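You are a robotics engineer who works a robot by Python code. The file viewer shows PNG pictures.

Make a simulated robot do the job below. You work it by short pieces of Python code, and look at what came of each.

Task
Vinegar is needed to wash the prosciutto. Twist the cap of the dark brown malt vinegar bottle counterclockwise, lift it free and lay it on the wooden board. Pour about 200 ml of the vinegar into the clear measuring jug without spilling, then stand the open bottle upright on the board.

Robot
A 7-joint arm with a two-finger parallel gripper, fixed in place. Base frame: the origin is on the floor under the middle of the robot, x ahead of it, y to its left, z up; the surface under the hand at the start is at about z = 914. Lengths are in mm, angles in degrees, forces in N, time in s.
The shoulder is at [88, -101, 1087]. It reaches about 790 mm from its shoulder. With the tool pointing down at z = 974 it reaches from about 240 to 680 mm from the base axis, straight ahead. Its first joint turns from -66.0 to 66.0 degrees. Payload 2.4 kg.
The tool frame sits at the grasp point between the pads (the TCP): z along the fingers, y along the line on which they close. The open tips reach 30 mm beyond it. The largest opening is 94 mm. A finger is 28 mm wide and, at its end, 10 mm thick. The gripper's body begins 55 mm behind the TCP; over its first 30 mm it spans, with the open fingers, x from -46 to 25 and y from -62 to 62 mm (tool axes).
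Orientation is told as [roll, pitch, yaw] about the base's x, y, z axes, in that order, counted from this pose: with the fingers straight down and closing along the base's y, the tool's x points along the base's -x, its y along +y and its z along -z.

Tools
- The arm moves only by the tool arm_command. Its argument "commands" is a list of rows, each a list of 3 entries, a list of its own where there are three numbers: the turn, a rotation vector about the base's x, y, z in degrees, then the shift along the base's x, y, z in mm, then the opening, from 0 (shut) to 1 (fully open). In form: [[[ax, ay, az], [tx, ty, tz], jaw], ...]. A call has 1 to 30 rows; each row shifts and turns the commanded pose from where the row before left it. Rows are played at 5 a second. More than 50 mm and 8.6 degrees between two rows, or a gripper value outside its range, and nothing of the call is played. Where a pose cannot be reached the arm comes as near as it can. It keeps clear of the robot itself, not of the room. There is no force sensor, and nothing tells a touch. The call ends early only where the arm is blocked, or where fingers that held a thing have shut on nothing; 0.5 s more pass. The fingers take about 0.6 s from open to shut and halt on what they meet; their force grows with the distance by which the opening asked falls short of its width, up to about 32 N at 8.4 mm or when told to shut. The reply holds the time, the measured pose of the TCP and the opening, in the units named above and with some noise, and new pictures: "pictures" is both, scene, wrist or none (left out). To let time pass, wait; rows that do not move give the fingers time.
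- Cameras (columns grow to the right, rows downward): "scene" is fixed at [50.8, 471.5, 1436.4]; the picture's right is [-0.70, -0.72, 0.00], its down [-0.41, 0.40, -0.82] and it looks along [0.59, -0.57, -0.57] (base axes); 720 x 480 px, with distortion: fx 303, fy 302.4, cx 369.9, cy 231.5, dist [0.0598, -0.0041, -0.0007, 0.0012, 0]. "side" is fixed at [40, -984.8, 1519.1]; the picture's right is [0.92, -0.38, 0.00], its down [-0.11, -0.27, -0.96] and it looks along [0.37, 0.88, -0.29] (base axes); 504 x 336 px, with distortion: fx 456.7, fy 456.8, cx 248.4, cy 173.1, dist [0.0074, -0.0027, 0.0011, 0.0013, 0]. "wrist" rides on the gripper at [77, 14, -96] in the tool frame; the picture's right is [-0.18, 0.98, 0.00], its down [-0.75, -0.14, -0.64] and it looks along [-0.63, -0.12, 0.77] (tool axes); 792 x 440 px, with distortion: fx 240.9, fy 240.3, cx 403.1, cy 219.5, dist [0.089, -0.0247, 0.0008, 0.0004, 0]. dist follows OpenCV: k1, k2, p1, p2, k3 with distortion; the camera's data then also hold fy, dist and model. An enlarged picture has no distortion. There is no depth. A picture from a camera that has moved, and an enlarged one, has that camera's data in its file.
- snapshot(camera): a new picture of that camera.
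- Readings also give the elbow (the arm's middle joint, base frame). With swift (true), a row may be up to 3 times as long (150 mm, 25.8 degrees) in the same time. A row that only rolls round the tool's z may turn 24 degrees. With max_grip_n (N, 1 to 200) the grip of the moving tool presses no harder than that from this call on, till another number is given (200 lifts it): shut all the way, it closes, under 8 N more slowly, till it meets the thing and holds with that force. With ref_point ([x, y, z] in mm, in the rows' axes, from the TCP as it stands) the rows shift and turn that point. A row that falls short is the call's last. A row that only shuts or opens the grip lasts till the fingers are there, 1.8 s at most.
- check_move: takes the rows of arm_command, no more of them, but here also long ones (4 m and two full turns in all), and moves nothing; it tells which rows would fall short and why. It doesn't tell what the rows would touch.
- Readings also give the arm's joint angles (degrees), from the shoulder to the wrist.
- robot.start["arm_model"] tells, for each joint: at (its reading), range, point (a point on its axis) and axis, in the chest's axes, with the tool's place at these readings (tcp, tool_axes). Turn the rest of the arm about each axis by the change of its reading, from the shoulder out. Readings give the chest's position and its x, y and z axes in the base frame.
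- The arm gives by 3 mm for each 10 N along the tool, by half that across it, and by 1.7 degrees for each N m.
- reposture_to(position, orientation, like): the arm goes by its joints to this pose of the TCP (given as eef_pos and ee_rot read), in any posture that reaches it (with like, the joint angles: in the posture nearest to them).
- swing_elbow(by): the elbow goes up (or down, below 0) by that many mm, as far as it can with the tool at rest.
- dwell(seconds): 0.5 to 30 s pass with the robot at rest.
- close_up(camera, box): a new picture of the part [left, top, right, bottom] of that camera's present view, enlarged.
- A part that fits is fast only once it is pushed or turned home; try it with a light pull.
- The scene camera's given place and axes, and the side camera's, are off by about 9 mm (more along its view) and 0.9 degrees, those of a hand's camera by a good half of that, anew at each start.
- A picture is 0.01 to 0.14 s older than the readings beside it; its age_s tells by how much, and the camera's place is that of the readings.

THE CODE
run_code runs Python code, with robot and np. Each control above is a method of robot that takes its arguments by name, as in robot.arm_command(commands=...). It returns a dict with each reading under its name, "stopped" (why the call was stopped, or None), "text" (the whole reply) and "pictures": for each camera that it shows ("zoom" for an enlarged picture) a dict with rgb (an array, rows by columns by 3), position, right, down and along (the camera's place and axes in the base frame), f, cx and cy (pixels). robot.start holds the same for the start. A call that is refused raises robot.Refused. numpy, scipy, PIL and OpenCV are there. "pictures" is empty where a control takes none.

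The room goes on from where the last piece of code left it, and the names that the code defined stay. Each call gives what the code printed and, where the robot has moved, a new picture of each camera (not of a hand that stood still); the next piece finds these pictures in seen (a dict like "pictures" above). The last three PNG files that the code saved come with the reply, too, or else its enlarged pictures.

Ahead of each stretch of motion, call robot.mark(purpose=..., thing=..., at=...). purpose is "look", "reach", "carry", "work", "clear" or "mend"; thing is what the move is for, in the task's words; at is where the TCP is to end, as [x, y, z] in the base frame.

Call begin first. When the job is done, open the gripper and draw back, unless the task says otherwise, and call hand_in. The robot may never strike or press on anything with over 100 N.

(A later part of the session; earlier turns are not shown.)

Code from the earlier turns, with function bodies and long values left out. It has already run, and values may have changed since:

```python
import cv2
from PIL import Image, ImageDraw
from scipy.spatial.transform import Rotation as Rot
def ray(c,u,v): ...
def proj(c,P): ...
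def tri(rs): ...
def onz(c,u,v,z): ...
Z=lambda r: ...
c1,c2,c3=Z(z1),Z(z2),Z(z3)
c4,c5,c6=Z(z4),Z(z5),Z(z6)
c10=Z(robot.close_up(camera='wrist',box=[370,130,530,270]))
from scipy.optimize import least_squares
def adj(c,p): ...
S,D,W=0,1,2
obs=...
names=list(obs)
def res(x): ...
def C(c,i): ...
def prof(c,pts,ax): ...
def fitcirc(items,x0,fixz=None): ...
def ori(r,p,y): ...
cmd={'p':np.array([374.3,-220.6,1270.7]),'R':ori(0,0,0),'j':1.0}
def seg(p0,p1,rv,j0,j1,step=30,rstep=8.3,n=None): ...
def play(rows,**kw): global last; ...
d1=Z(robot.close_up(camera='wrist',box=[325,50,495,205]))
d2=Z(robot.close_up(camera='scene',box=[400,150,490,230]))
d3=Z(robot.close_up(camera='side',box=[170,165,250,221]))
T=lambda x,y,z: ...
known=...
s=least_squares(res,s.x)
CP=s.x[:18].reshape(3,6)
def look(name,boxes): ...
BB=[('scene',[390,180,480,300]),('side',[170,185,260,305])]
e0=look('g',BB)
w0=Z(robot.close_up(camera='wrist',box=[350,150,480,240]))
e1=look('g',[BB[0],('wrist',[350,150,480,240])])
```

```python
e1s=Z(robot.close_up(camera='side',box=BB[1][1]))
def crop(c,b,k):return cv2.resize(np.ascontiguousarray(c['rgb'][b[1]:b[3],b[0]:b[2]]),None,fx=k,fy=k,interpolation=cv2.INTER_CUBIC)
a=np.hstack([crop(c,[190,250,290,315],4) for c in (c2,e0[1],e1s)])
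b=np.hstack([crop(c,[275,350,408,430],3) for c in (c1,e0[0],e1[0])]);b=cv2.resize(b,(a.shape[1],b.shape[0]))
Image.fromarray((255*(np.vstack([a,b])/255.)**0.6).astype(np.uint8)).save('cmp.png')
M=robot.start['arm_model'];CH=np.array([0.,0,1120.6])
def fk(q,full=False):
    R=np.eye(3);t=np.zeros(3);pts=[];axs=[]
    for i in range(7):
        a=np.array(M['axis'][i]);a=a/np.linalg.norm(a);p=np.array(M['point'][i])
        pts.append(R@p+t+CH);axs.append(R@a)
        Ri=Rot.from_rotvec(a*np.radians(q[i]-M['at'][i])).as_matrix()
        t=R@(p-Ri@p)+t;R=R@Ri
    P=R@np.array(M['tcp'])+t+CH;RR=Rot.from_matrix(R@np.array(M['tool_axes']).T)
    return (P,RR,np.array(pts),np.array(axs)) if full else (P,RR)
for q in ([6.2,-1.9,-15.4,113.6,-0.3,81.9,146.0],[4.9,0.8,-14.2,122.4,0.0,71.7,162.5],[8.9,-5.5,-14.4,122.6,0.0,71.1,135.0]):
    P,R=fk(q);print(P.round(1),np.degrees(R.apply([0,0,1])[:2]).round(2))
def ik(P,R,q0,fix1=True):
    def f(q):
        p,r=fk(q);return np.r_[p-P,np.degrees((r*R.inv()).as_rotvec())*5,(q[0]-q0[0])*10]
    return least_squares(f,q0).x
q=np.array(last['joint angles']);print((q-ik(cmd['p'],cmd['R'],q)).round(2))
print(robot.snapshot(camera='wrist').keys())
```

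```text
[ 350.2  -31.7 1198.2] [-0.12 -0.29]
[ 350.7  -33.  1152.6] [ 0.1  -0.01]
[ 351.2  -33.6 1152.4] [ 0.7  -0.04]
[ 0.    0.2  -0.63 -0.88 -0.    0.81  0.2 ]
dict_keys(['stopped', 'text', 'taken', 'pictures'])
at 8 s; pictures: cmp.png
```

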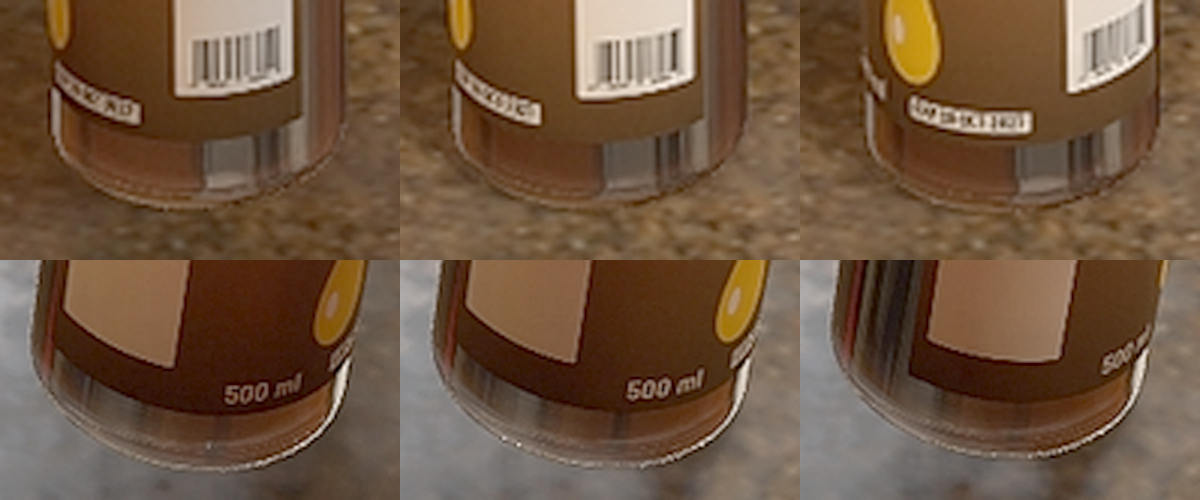

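```python
def state():
    q=np.array(last['joint angles']);P,R=fk(q)
    Rm=ori(*last['ee_rot'])
    print('fk',P.round(1),'tilt(xy of tool z) fk',np.degrees(R.apply([0,0,1])[:2]).round(2),'read',np.degrees(Rm.apply([0,0,1])[:2]).round(2),'rot err',np.degrees((Rm*cmd['R'].inv()).as_rotvec()).round(2),'pos err',(np.array(last['eef_pos'])-cmd['p']).round(1),'dq',(q-ik(cmd['p'],cmd['R'],q)).round(2))
r=play([[[0,1.0,0],[-0.5,0,-2.8],0.0]]*2);state()
def twist(deg,n,dz=0):
    ax=-cmd['R'].apply([0,0,1])
    return [[list(map(float,ax*deg/n)),[0,0,dz/n],0.0] for _ in range(n)]
if last['eef_pos'][2]>1150.5:
    r=play(twist(20,4));state()
e2=look('g',BB)
```

```text
time_s: 9.1 | eef_pos: [352.7, -31.8, 1152.2] | ee_rot: [-0.1, -0.5, -138.1] | width: 30.2 | joint angles: [8.7, -5.5, -13.5, 121.9, -0.3, 71.9, 135.0] | elbow: [91.6, -17.8, 1408.4] | joints allow a turn about the tool's z of: [40.0, -320.0] | 
cmd [ 349.4  -32.8 1140.4] [  -1.3   -1.5 -138. ]
fk [ 352.2  -33.4 1152.2] tilt(xy of tool z) fk [-0.32 -0.27] read [-0.44 -0.26] rot err [-0.26 -1.56 -0.1 ] pos err [ 3.3  1.  11.8] dq [ 0.   -0.03 -1.24 -1.56 -0.18  1.1   0.19]
time_s: 10.2 | eef_pos: [349.7, -34.3, 1151.1] | ee_rot: [-0.6, -0.8, -118.8] | width: 30.2 | joint angles: [11.2, -9.6, -13.3, 121.8, -0.5, 72.4, 117.3] | elbow: [92.5, -25.1, 1406.6] | joints allow a turn about the tool's z of: [60.0, -300.0] | 
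cmd [ 349.4  -32.8 1140.4] [  -1.8   -0.9 -118. ]
fk [ 350.2  -33.7 1151.9] tilt(xy of tool z) fk [-0.91 -0.45] read [-0.91 -0.41] rot err [-0.43 -1.09 -0.8 ] pos err [ 0.3 -1.5 10.7] dq [ 0.   -0.15 -1.2  -1.52 -0.44  1.62  1.02]
at 10 s; pictures: scene, wrist, side, 039_zoom.png, 040_zoom.png
```

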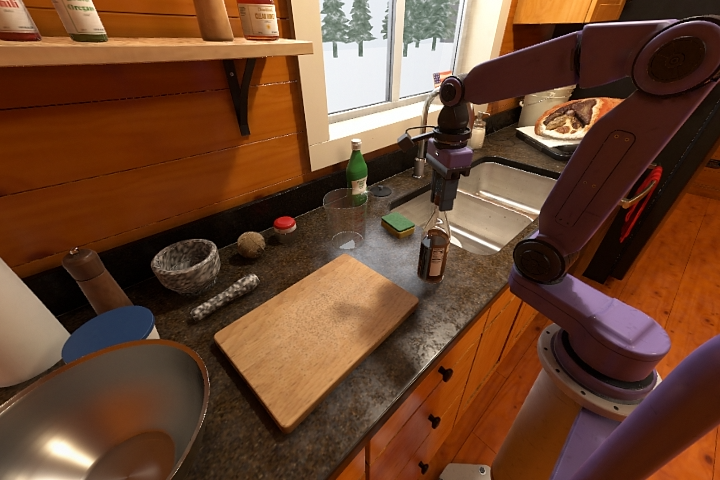

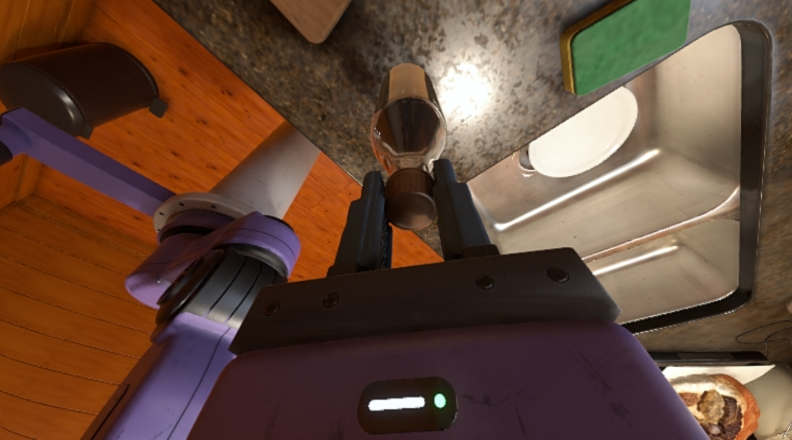

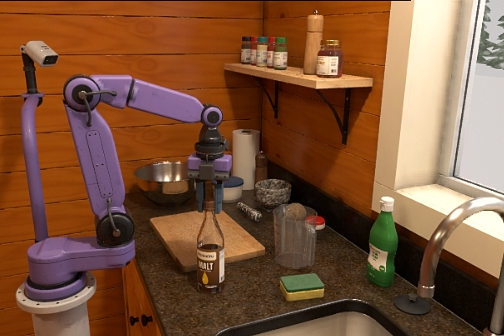

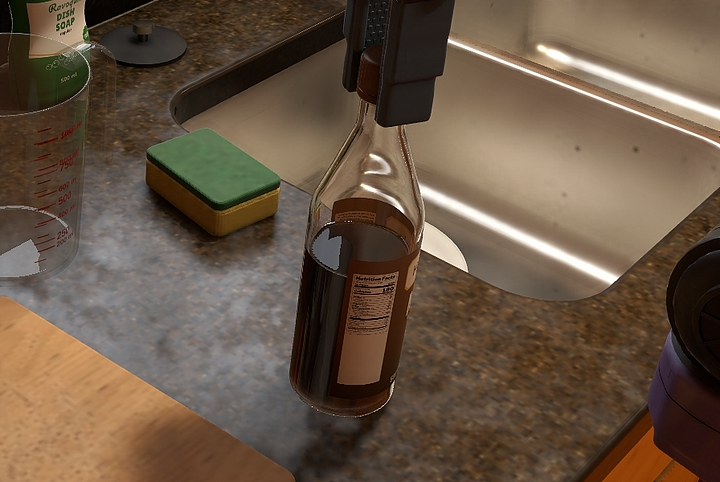

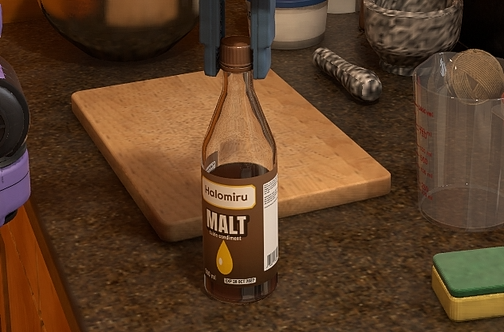

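```python
from scipy.ndimage import map_coordinates, gaussian_filter
def hp(c,s=1.0):
    g=np.log(c['rgb'].astype(float).mean(2)+10);return gaussian_filter(g,s)-gaussian_filter(g,8)
def cylpts(pose,th,h,r=32.7):
    # pose: base x,y, top dx,dy (at 235), spin, dz
    a=np.array([pose[2],pose[3],235.]);a/=np.linalg.norm(a)
    R=Rot.from_rotvec(np.cross([0,0,1],a))*Rot.from_euler('z',pose[4],degrees=True)
    L=np.stack([r*np.cos(th),r*np.sin(th),h],1);N=np.stack([np.cos(th),np.sin(th),0*h],1)
    return R.apply(L)+[pose[0],pose[1],914+pose[5]],R.apply(N)
TH,HH=[a.ravel() for a in np.meshgrid(np.radians(np.arange(0,360,1.5)),np.arange(16,100,1.))]
def track(ims0,pose0,ims1,guess):
    cams0=[C(ims0[0],S),C(ims0[1],D)];cams1=[C(ims1[0],S),C(ims1[1],D)]
    g=np.array(guess,float)
    for sg in (3,1.5,0.8):
        dat=[]
        for a,b in zip(cams0,cams1):
            P,N=cylpts(pose0,TH,HH);P1,N1=cylpts(g,TH,HH)
            v=a['position']-P;v[:,2]=0;v/=np.linalg.norm(v,axis=1)[:,None]
            lab=(np.degrees(TH)>LAB[0])&(np.degrees(TH)<LAB[1])
            m=((N*v).sum(1)>.4)&((N1*v).sum(1)>.4)&lab
            uv=proj(a,P[m]) if m.sum()>20 else None
            if uv is not None:dat.append((b,hp(b,sg),m,map_coordinates(hp(a,sg),uv.T[::-1],order=1)))
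        def f(x):
            r=[]
            for b,I,m,ref in dat:
                uv=proj(b,cylpts(x,TH[m],HH[m])[0]);r.append(map_coordinates(I,uv.T[::-1],order=1)-ref)
            r.append((x-guess)*[.02,.02,.02,.02,0,.05])
            return np.concatenate(r)
        s=least_squares(f,g,diff_step=None,x_scale=1,loss='soft_l1',f_scale=.1,jac='3-point');g=s.x
    return g.round(2)
LAB=(105,290)
ps=[np.array([350.4,-32.5,0,0,0,0])]
for a,b,ds in (([c1,c2],e0,0),(e0,[e1[0],e1s],29),([e1[0],e1s],e2,19)):
    g=ps[-1].copy();g[4]+=ds;ps.append(track(a,ps[-1],b,g));print(ps[-1])
```

```text
[ 3.5047e+02 -3.2910e+01  5.1000e-01 -2.3900e+00 -2.0000e-02  2.1000e-01]
[ 3.5237e+02 -3.4350e+01 -2.6000e-01 -2.0700e+00  3.0500e+01  3.6000e-01]
[349.43 -35.21   1.63  -1.25  47.53   0.41]
at 10 s; pictures: none, as the robot has not moved
```

```python
w2=Z(robot.close_up(camera='wrist',box=[350,150,480,240]))
def gam(a,g=0.6):return (255*(a/255.)**g).astype(np.uint8)
Image.fromarray(gam(np.vstack([np.hstack([crop(c,[220,50,540,410],1.3) for c in (w0,e1[1],w2)])]),0.5)).save('a.png')
def ana(a,b,box,k):
    A=gam(crop(a,box,k)).mean(2);B=gam(crop(b,box,k)).mean(2);return np.stack([A,B,B],2).astype(np.uint8)
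Image.fromarray(ana(c1,e2[0],[260,30,450,440],2.4)).save('b.png')
Image.fromarray(ana(c2,e2[1],[170,20,310,320],3.3)).save('c.png')
```

```text
at 10 s; pictures: a.png, b.png, c.png
```

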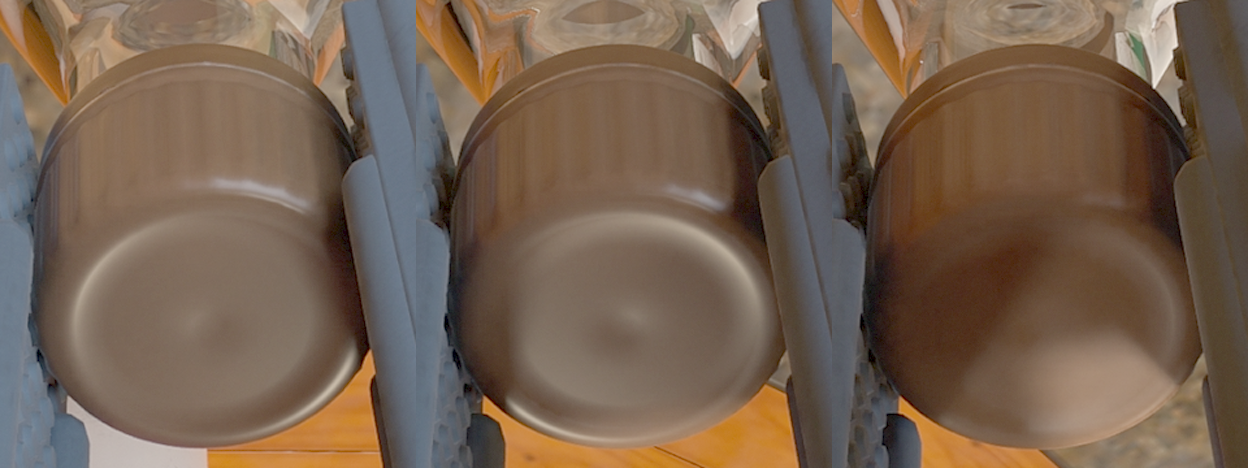

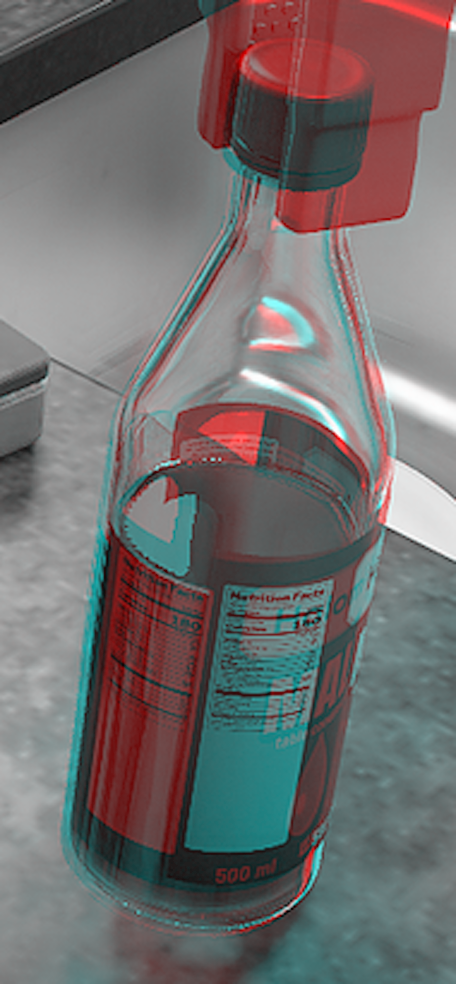

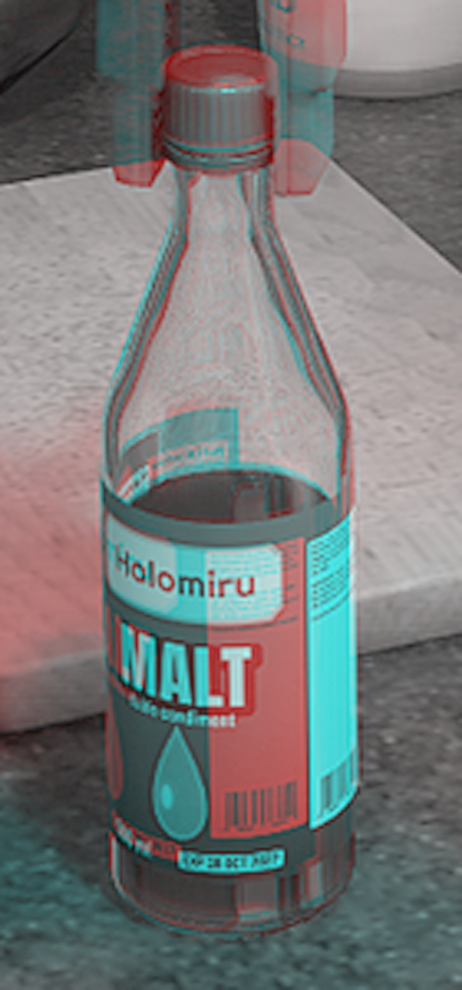

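```python
r=play([[[0,0,0],[0,0,-2.6],0.0]]*2);state()
if last['eef_pos'][2]>1149.5:
    r=play(twist(12,6));state()
e3=look('g',BB)
g=ps[-1].copy();g[4]+=6;ps.append(track(e2,ps[-1],e3,g));print(ps[-1])
```

```text
STOPPED stopped in row 2: the arm was blocked; the commanded pose is now the measured one
time_s: 11.2 | eef_pos: [349.8, -34.6, 1151.1] | ee_rot: [-0.6, -0.7, -118.6] | width: 30.2 | joint angles: [11.1, -9.4, -13.4, 121.9, -0.4, 72.4, 116.9] | elbow: [92.5, -25.1, 1406.6] | joints allow a turn about the tool's z of: [60.0, -300.0] | 
cmd [ 349.4  -32.8 1135.2] [  -1.8   -0.9 -118. ]
fk [ 349.8  -33.5 1151.9] tilt(xy of tool z) fk [-0.91 -0.36] read [-0.86 -0.33] rot err [-0.34 -1.14 -0.6 ] pos err [ 0.4 -1.8 15.9] dq [ 0.   -0.11 -1.6  -2.31 -0.34  2.81  0.68]
time_s: 12.7 | eef_pos: [351.5, -34.4, 1151.4] | ee_rot: [-0.1, -0.7, -106.8] | width: 30.2 | joint angles: [12.6, -11.9, -13.3, 121.8, -0.7, 71.9, 106.3] | elbow: [89.1, -31.0, 1408.2] | joints allow a turn about the tool's z of: [80.0, -290.0] | 
cmd [ 349.4  -32.8 1135.2] [  -1.9   -0.6 -106. ]
fk [ 351.4  -34.2 1151.9] tilt(xy of tool z) fk [-0.41 -0.66] read [-0.3  -0.64] rot err [-0.66 -1.71 -0.79] pos err [ 2.1 -1.6 16.2] dq [ 0.   -0.22 -1.63 -2.29 -0.67  2.33  1.21]
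[351.04 -35.84   1.8   -0.81  60.25   0.46]
at 13 s; pictures: scene, wrist, side, 045_zoom.png, 046_zoom.png
```

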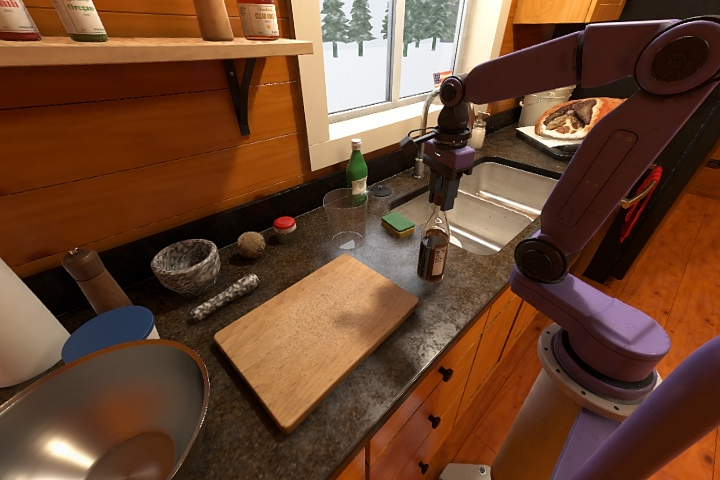

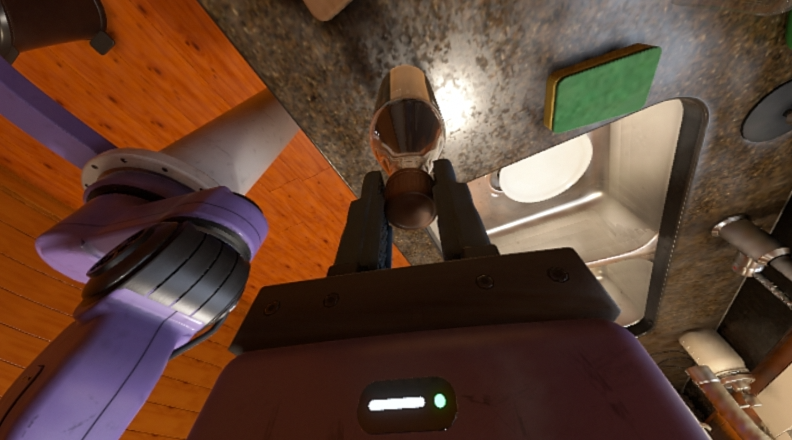

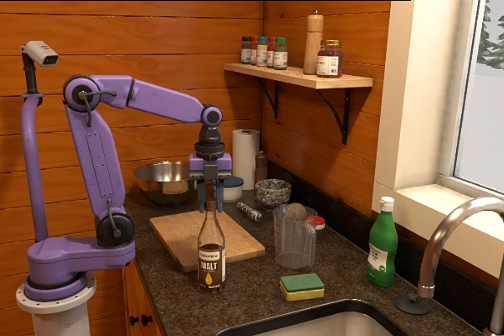

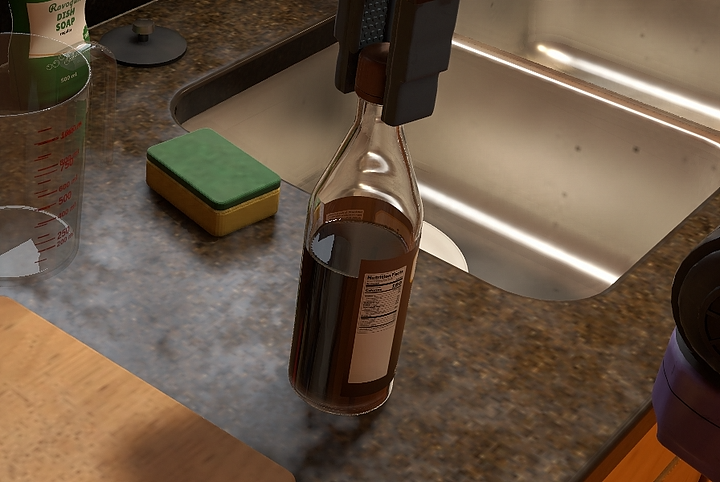

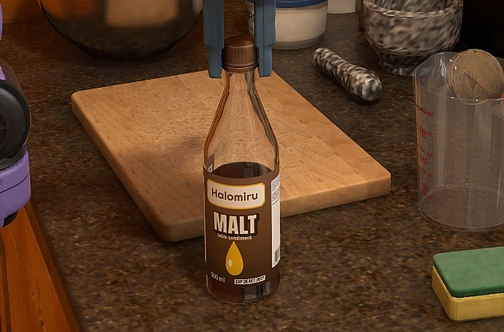

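```python
def sync():
    cmd['p']=np.array(last['eef_pos'],float);cmd['R']=ori(*last['ee_rot'])
_play=play
def play(rows,**kw):
    r=_play(rows,**kw)
    if r['stopped']:sync()
    return r
ax=-cmd['R'].apply([0,0,1])
cmd['p']=np.array([349.8,-34.2,1151.4]);cmd['R']=Rot.from_rotvec(ax*np.radians(12))*ori(-0.6,-0.7,-118.6)
r=play([[[0.15,0.2,0],[0.25,0,-7],0.0],[[0.15,0.2,0],[0.25,0,-4.5],0.0]]);state()
if not r['stopped']:
    r=play(twist(6,3,dz=-1.3)+twist(12,4));state()
e4=look('g',BB)
g=ps[-1].copy();g[4]+=14;ps.append(track(e3,ps[-1],e4,g));print(ps[-1])
```

```text
time_s: 13.3 | eef_pos: [351.0, -33.8, 1150.4] | ee_rot: [-0.2, -0.5, -106.6] | width: 30.2 | joint angles: [12.7, -11.8, -13.2, 121.7, -0.5, 71.8, 105.9] | elbow: [90.3, -33.2, 1412.1] | joints allow a turn about the tool's z of: [80.0, -290.0] | 
cmd [ 350.3  -34.2 1139.9] [-1.200e+00 -1.000e-01 -1.066e+02]
fk [ 352.2  -34.5 1152. ] tilt(xy of tool z) fk [-0.31 -0.47] read [-0.33 -0.42] rot err [-0.64 -0.88  0.01] pos err [ 0.7  0.4 10.5] dq [ 0.   -0.52 -0.9  -1.88 -0.7   1.86  0.79]
time_s: 15.0 | eef_pos: [353.9, -32.8, 1152.8] | ee_rot: [-0.3, -0.1, -89.4] | width: 30.2 | joint angles: [15.0, -15.4, -12.7, 121.3, 0.0, 71.7, 89.7] | elbow: [90.5, -33.5, 1410.0] | joints allow a turn about the tool's z of: [90.0, -270.0] | 
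cmd [ 350.3  -34.2 1138.6] [ -1.2   0.2 -88.6]
fk [ 353.3  -33.1 1151.9] tilt(xy of tool z) fk [-0.3 -0. ] read [-0.3 -0.1] rot err [-0.33 -0.92 -0.79] pos err [ 3.6  1.4 14.2] dq [ 0.   -0.48 -0.73 -2.29 -0.23  2.1   1.26]
[353.85 -31.86   2.16  -0.47  77.38  -1.29]
at 15 s; pictures: scene, wrist, side, 050_zoom.png, 051_zoom.png
```

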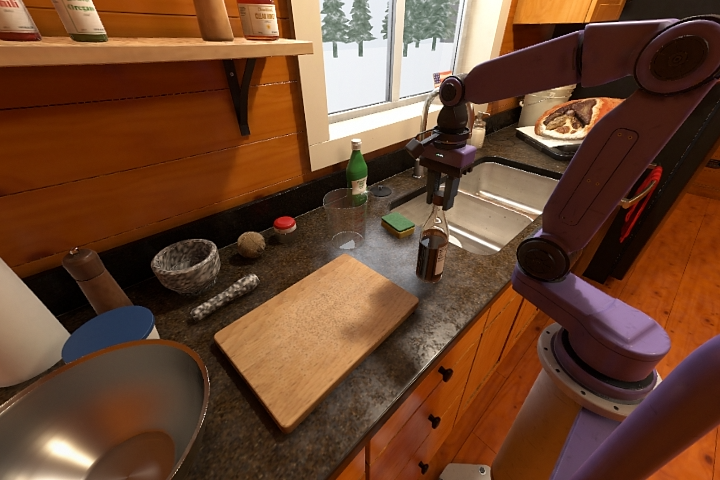

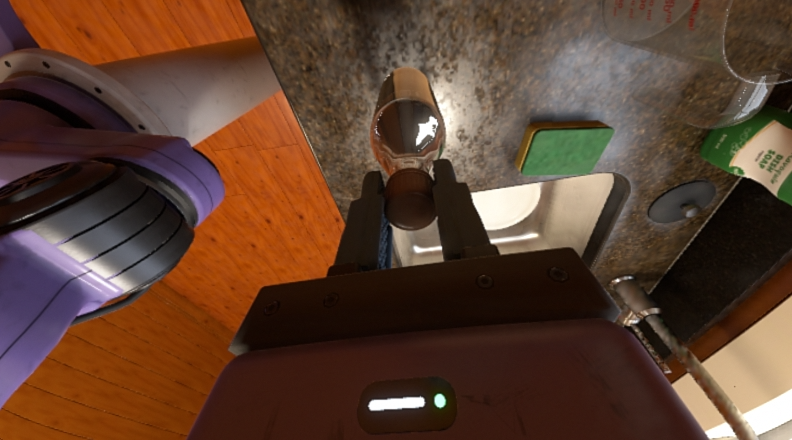

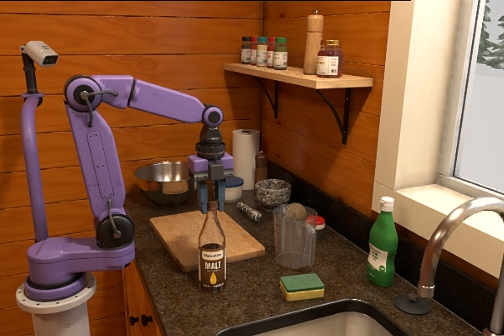

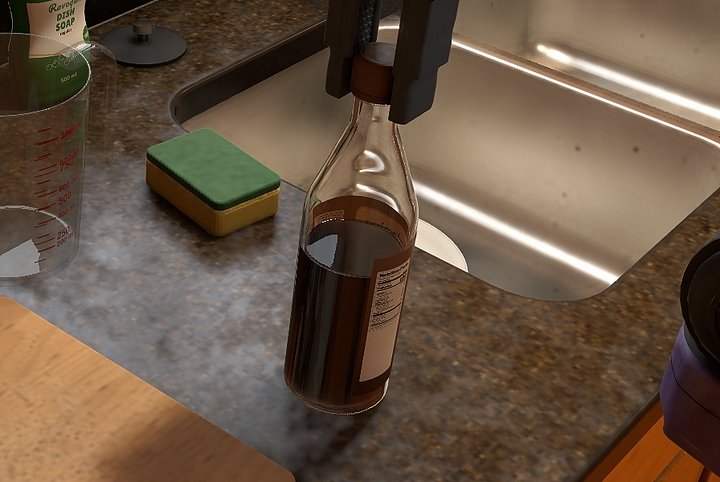

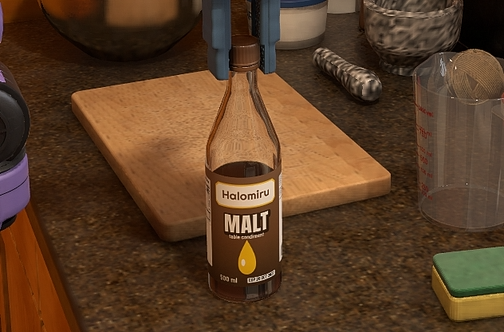

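```python
from scipy.interpolate import PchipInterpolator
def path_rows(pts,Rs,jaws):
    rows=[];p=cmd['p'].copy();R=cmd['R']
    for P,Q,j in zip(pts,Rs,jaws):
        rows.append([list(map(float,np.degrees((Q*R.inv()).as_rotvec()))),list(map(float,np.array(P)-p)),float(j)]);p=np.array(P,float);R=Q
    return rows
print([onz(C(c10,W),u,v,946.5).round(0) for u,v in [(396,57),(505,58),(480,195),(383,195)]])
pts=[[352,-33,1160],[354,-24,1184],[359,5,1196],[365,42,1198],[371,78,1198],[377,110,1196],[380,127,1189],[380,130,1180],[380,130,1175],[379.3,130,1171],[378.6,130,1167]]
yaws=[-89.4,-97,-105,-113,-121,-129,-136,-138,-138,-138,-138]
lean=[0]*9+[0.3,0.6]
Rs=[Rot.from_rotvec(np.radians(l)*np.array([-0.35,0.94,0]))*ori(0,0,y) for y,l in zip(yaws,lean)]
rows=path_rows(pts,Rs,[0]*11)
ck=robot.check_move(commands=rows)['text'];print(ck)
if 'every row' in ck:
    robot.mark(purpose='carry',thing='malt vinegar bottle, onto the wooden board for grip',at=[380,130,1174.5])
    r=play(rows);state()
BB=[('scene',[310,205,410,335]),('side',[160,160,250,270])]
f0=look('g',BB)
```

```text
[array([ 495., -157.,  946.]), array([508., -95., 946.]), array([ 601., -110.,  946.]), array([ 589., -172.,  946.])]
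every row is in reach
time_s: 17.5 | eef_pos: [380.2, 130.1, 1172.6] | ee_rot: [-0.2, 0.0, -138.0] | width: 30.2 | joint angles: [-13.3, -8.3, -4.8, 109.1, 0.1, 75.8, 159.6] | elbow: [131.6, 32.1, 1412.2] | joints allow a turn about the tool's z of: [20.0, -340.0] | 
cmd [ 378.6  130.  1167. ] [  -0.2   -0.6 -138. ]
fk [ 380.1  130.2 1174.2] tilt(xy of tool z) fk [-0.13  0.05] read [-0.13  0.15] rot err [ 0.36 -0.43 -0.  ] pos err [1.6 0.1 5.6] dq [ 0.    0.14 -0.3  -1.26  0.08  1.06 -0.14]
at 17 s; pictures: scene, wrist, side, 055_zoom.png, 056_zoom.png
```

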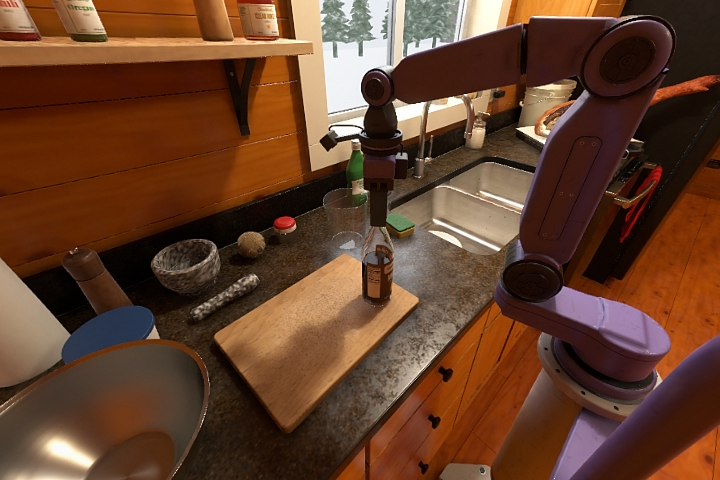

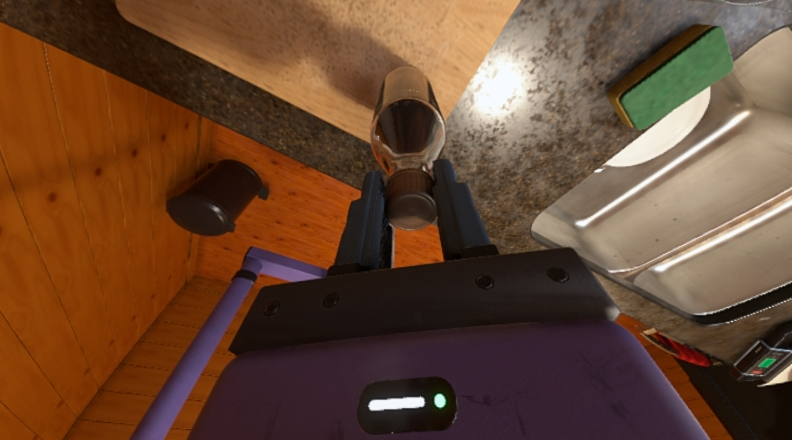

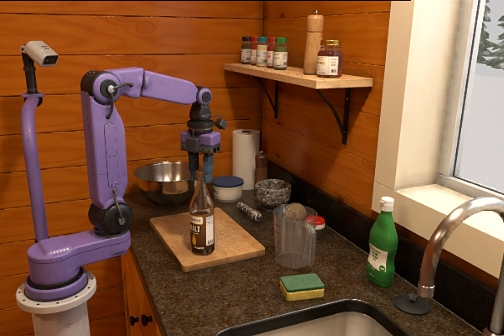

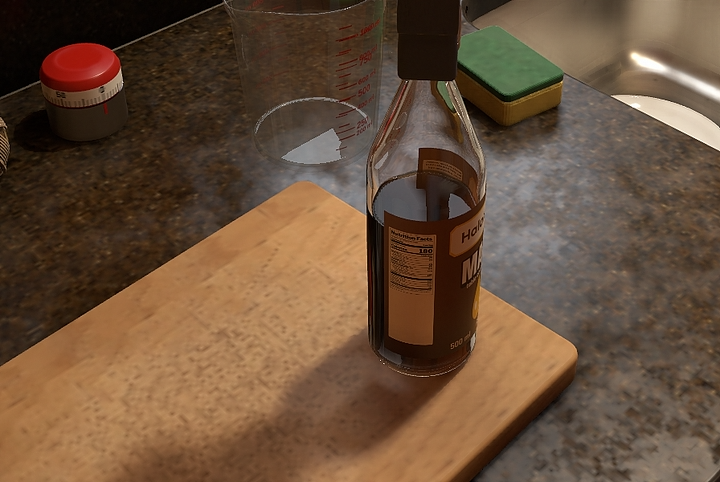

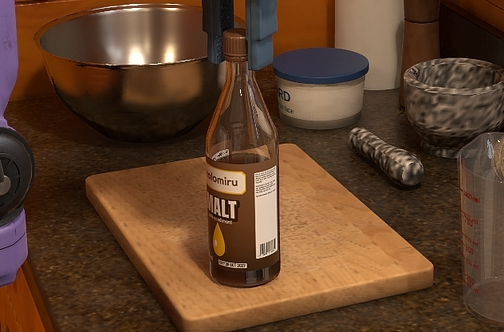

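```python
robot.mark(purpose='work',thing='cap of the malt vinegar bottle',at=[380,130,1174])
r=play([[[-0.12,0.3,0],[-1.1,-0.3,-5],0.0]]+twist(6,3,dz=-1.0)+twist(9,3));state()
f1=look('g',BB)
pb=[np.array([381,131,0,0,29,22.])];g=pb[-1].copy();g[4]+=8;pb.append(track(f0,pb[-1],f1,g));print(pb)
```

```text
time_s: 19.2 | eef_pos: [378.6, 131.6, 1173.5] | ee_rot: [-0.3, -0.3, -123.7] | width: 30.2 | joint angles: [-11.8, -10.9, -4.6, 109.0, 0.0, 75.9, 146.4] | elbow: [133.9, 27.3, 1412.5] | joints allow a turn about the tool's z of: [30.0, -330.0] | 
cmd [ 377.5  129.7 1161. ] [  -0.5   -0.8 -123. ]
fk [ 379.2  131.3 1173.8] tilt(xy of tool z) fk [-0.28 -0.12] read [-0.42 -0.08] rot err [ 0.31 -0.41 -0.7 ] pos err [ 1.1  1.9 12.5] dq [ 0.   -0.13 -0.43 -2.32  0.06  2.14  0.81]
[array([381., 131.,   0.,   0.,  29.,  22.]), array([379.01, 132.23,   0.9 ,   0.51,  44.07,  21.73])]
at 19 s; pictures: scene, wrist, side, 059_zoom.png, 060_zoom.png
```

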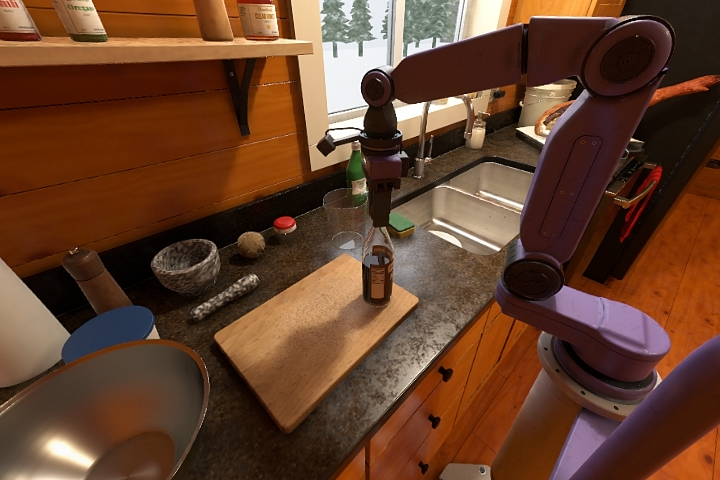

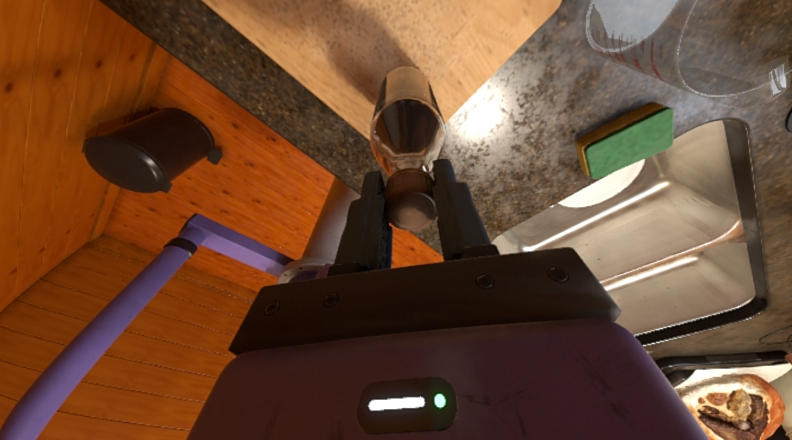

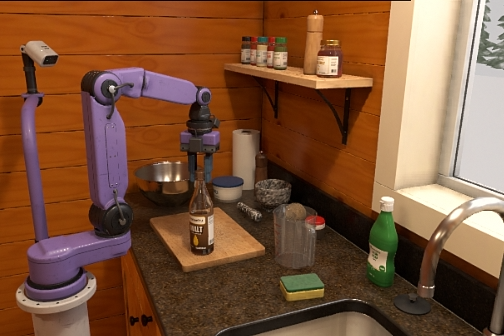

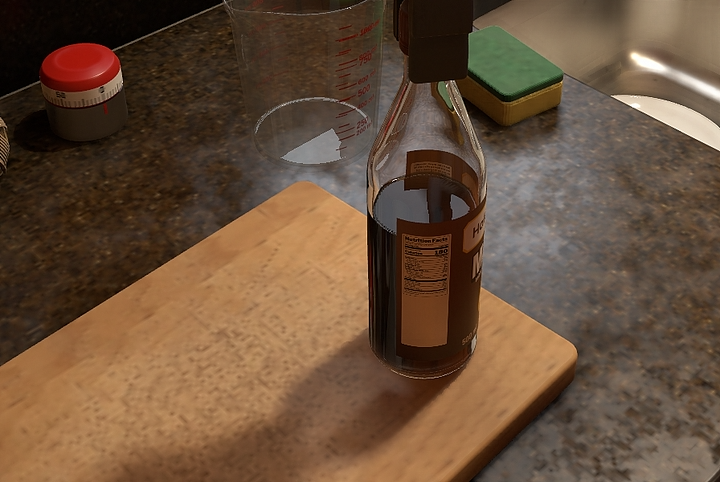

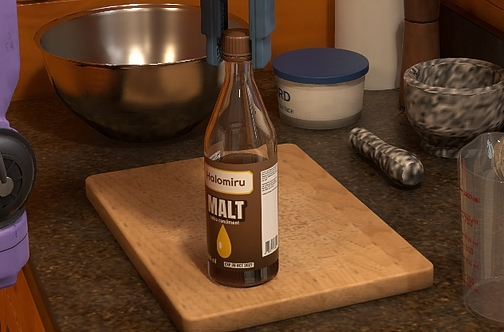

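```python
g1=Z(robot.close_up(camera='wrist',box=[560,0,792,190]))
g2=Z(robot.close_up(camera='scene',box=[372,200,426,248]))
g3=Z(robot.close_up(camera='side',box=[270,262,336,310]))
SPc=np.array([[495,-157,946.5],[508,-95,946.5],[601,-110,946.5],[589,-172,946.5]])
def overlay(c,i,polys,name,g=0.8):
    im=Image.fromarray(gam(c['rgb'],g));d=ImageDraw.Draw(im)
    for P in polys:d.line([tuple(x) for x in proj(C(c,i),P)],fill=(0,255,255),width=1)
    im.save(name)
def circ(x,y,z,r):t=np.linspace(0,2*np.pi,50);return np.stack([x+r*np.cos(t),y+r*np.sin(t),z+0*t],1)
polys=[SPc[[0,1,2,3,0]],circ(548,-133,946.5,28),circ(607,18,1059,58),circ(607,18,915,47)]
for c,i,n in ((g1,W,'a.png'),(g2,S,'b.png'),(g3,D,'c.png')):overlay(c,i,polys,n)
print('handle',tri([ray(C(c4,S),456,105),ray(C(c5,D),304,137)]),'spout',tri([ray(C(c4,S),191,163),ray(C(c6,W),553,305)]))
```

```text
handle (array([ 603.83504318,  -76.86844882, 1042.26894094]), [6.2, 6.2]) spout (array([ 609.09938571,   89.3803107 , 1059.93348213]), [3.1, 3.1])
at 19 s; pictures: a.png, b.png, c.png
```

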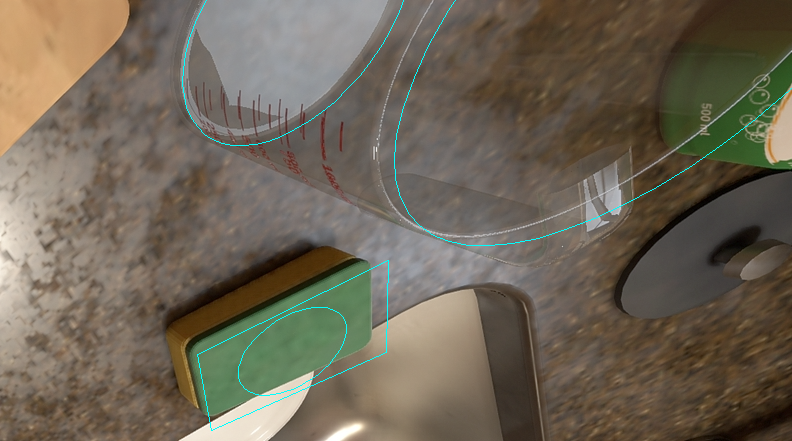

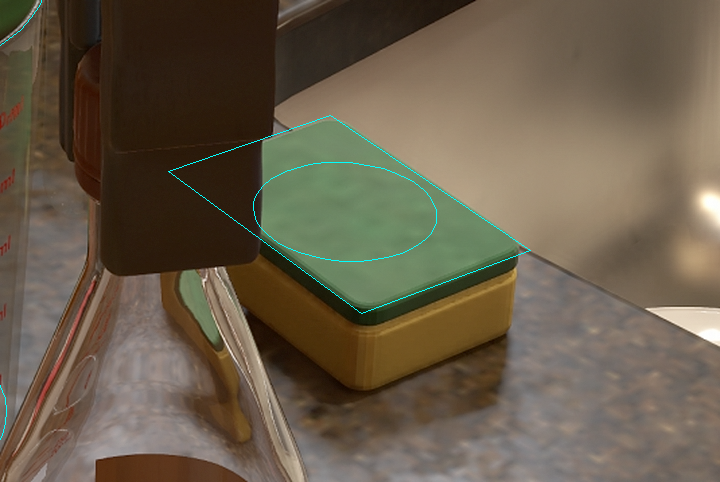

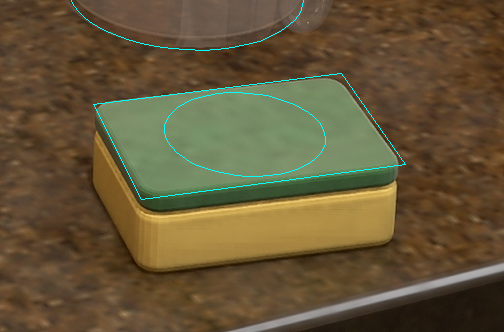

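```python
def adj(c,p):
    A=np.stack([c['right'],c['down'],c['along']],1)
    B=A@Rot.from_rotvec(np.radians(p[:3])).as_matrix();d=dict(c)
    d['right'],d['down'],d['along']=B.T
    d['position']=np.array(c['position'])+A@p[3:6];return d
obs['sponge']=[(W,c10,440,131),(D,g3,245,133),(S,g2,344,210),(W,g1,286,334)]
x0=s.x.copy();x0[:18]=0
s=least_squares(res,x0,loss='soft_l1');CP=s.x[:18].reshape(3,6);print(CP.round(2),s.cost)
for n,p in zip(names,s.x[18:].reshape(-1,3)):print(n,p.round(1))
print(np.abs(s.fun).max())
SPc=np.array([onz(C(c10,W),u,v,946.5) for u,v in [(396,57),(505,58),(480,195),(383,195)]]);print(SPc.round(),SPc.mean(0))
print('rim',fitcirc([(C(c4,S),[(427,120),(400,86),(340,71),(280,73),(230,88),(300,181),(360,173),(410,150)]),(C(c5,D),[(320,72),(300,53),(250,102),(200,99),(170,89),(300,93)]),(C(c6,W),[(345,248),(400,225),(450,221)]),(C(g1,W),[(376,150),(400,50),(400,216),(450,236),(560,214),(700,138)])],[600,0,1070,60]))
polys=[SPc[[0,1,2,3,0]],circ(*SPc.mean(0),28),circ(607,18,1059,58),circ(607,18,915,47)]
overlay(g1,W,polys,'a.png')
```

```text
[[ 5.100e-01 -1.000e-02 -1.000e-01 -2.000e-02 -4.920e+00 -1.799e+01]
 [-1.700e-01  5.200e-01 -4.800e-01  1.630e+00 -2.150e+00 -1.141e+01]
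 [-5.400e-01  2.500e-01  7.300e-01 -4.110e+00 -2.030e+00 -4.080e+00]] 15.328925180816821
cap [ 350.3  -31.2 1149.8]
knob [ 768.1 -278.9  939.6]
plug [ 768.1 -278.7  916.4]
sponge [ 552.9 -133.3  944.2]
soap [ 766.  -159.6 1139.7]
twine [742.5 251.  952.1]
A [555.1  79.9 935.1]
B [306.8  62.5 934.2]
C [287.9 419.7 934.7]
D [537.7 435.2 934.3]
2.569664442471628
[[ 496. -159.  946.]
 [ 510.  -96.  946.]
 [ 605. -111.  946.]
 [ 592. -174.  946.]] [ 550.66322732 -134.8791084   946.5       ]
rim (array([ 611. ,   19.9, 1059. ,   59.9]), array([-0.9,  0.8,  0.2,  0. , -0.4, -1.9, -2.8, -2.1,  0.8, -0.2,  0. ,
        1.7,  0. ,  0.1, -0.4,  0.8, -0.5,  2. ,  3.1,  1.2,  0.4, -1.2,
       -0.6]))
at 19 s; pictures: a.png
```

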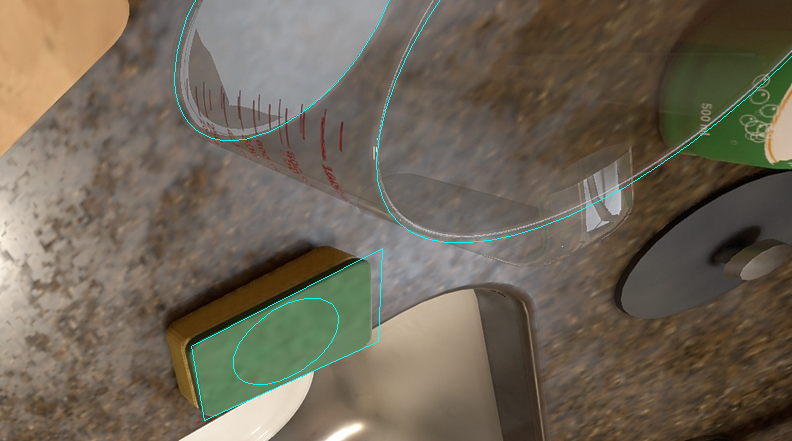

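```python
pts=[[380,130,1180],[388,112,1199],[408,72,1203],[430,32,1204],[454,-8,1204],[480,-47,1204],[508,-85,1203],[535,-116,1201],[551,-133,1196]]
yaws=[-124,-128,-135,-142,-149,-156,-162,-167,-170]
rows=path_rows(pts,[ori(0,0,y) for y in yaws],[0]*len(pts))
ck=robot.check_move(commands=rows)['text'];print(ck)
if 'every row' in ck:
    robot.mark(purpose='carry',thing='malt vinegar bottle, onto the sponge as a non-slip mat',at=[551,-133,1183])
    r=play(rows);state()
h1=Z(robot.close_up(camera='wrist',box=[330,20,480,130]))
h2=Z(robot.close_up(camera='scene',box=[372,190,426,248]))
h3=Z(robot.close_up(camera='side',box=[270,255,336,310]))
polys=[SPc[[0,1,2,3,0]],circ(551,-133,960,30)]
for c,i,n in ((h1,W,'a.png'),(h2,S,'b.png'),(h3,D,'c.png')):overlay(c,i,polys,n)
```

```text
every row is in reach
time_s: 21.6 | eef_pos: [552.0, -134.1, 1196.6] | ee_rot: [0.0, -0.3, -170.1] | width: 30.2 | joint angles: [8.1, 7.2, 29.6, 58.8, 0.0, 91.9, 154.6] | elbow: [291.2, -65.5, 1359.6] | joints allow a turn about the tool's z of: [20.0, -340.0] | 
cmd [ 551. -133. 1196.] [   0.    0. -170.]
fk [ 551.1 -133.2 1196.7] tilt(xy of tool z) fk [-0.29  0.08] read [-0.3  -0.05] rot err [-0.05  0.3  -0.1 ] pos err [ 1.  -1.1  0.6] dq [ 0.    0.03  0.33 -0.68 -0.    0.65 -0.13]
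at 22 s; pictures: scene, wrist, side, a.png, b.png, c.png
```

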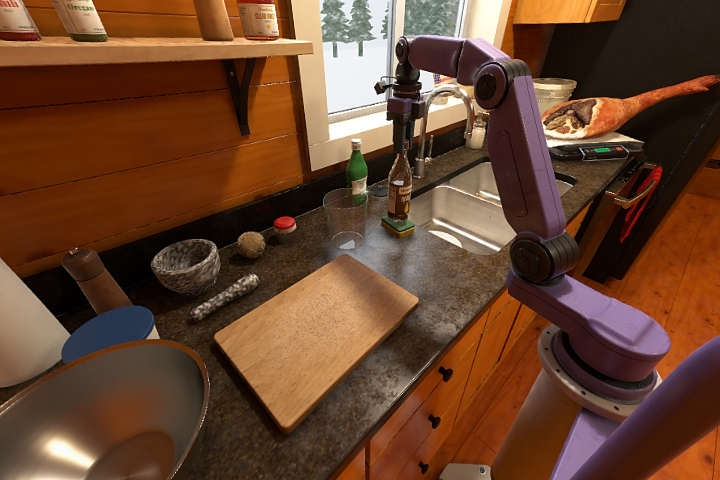

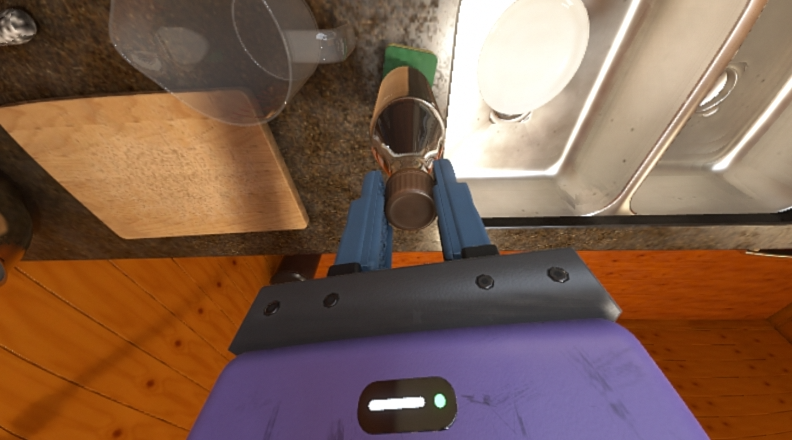

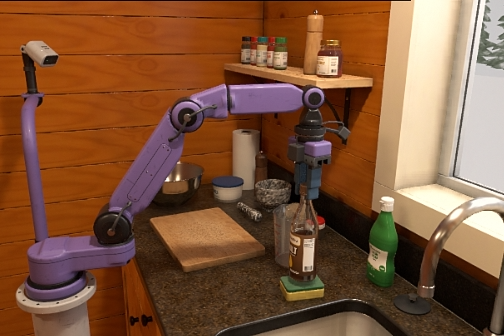

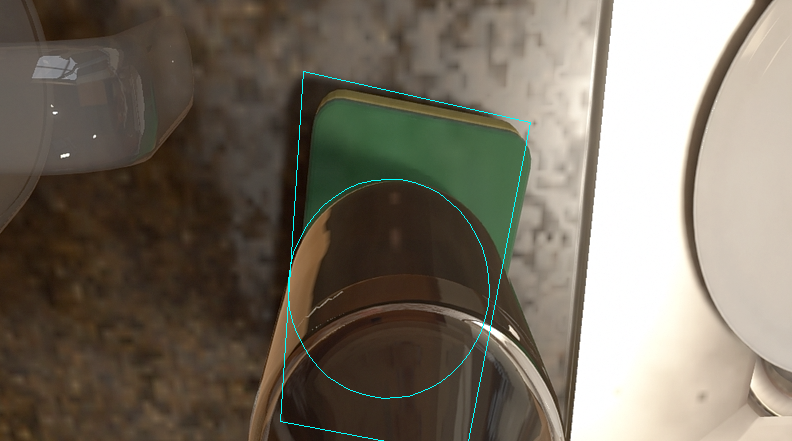

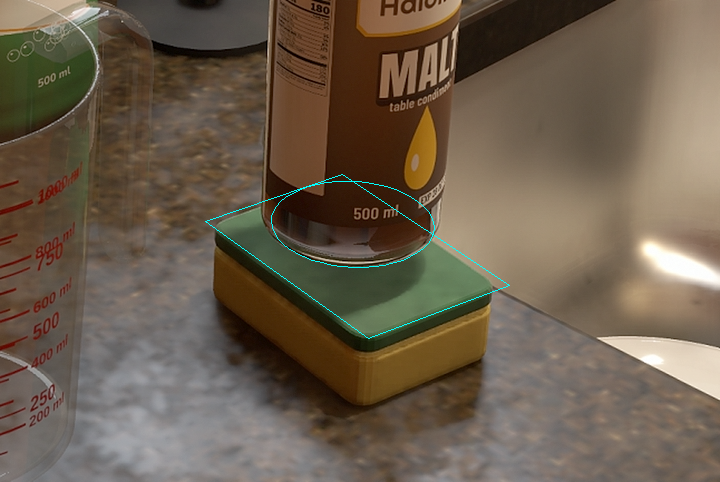

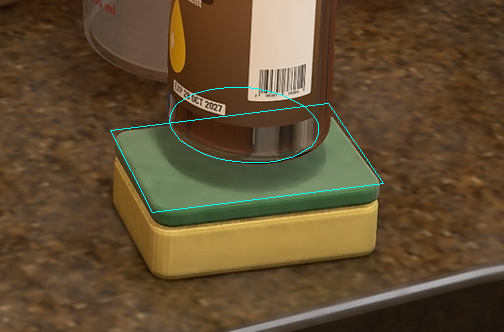

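```python
pts=[[548,-134,1188],[547.5,-134.2,1183],[547.2,-134.2,1179],[546.8,-134.2,1175]]
r=play(path_rows(pts,[ori(0,0,y) for y in (-176,-178,-178,-178)],[0]*4));state()
BB=[('scene',[360,140,440,245]),('side',[265,195,340,305])]
k0=look('g',BB)
```

```text
time_s: 22.9 | eef_pos: [548.3, -134.5, 1178.7] | ee_rot: [0.0, -0.1, -177.8] | width: 30.2 | joint angles: [6.9, 9.1, 28.4, 64.3, 0.0, 87.4, 161.9] | elbow: [288.1, -60.9, 1363.4] | joints allow a turn about the tool's z of: [10.0, -340.0] | 
cmd [ 546.8 -134.2 1175. ] [   0.    0. -178.]
fk [ 547.6 -134.9 1179.9] tilt(xy of tool z) fk [-0.1   0.03] read [-0.1 -0. ] rot err [-0.   0.1  0.2] pos err [ 1.5 -0.3  3.7] dq [ 0.    0.05  0.35 -1.61 -0.    1.36 -0.15]
at 23 s; pictures: scene, wrist, side, 072_zoom.png, 073_zoom.png
```

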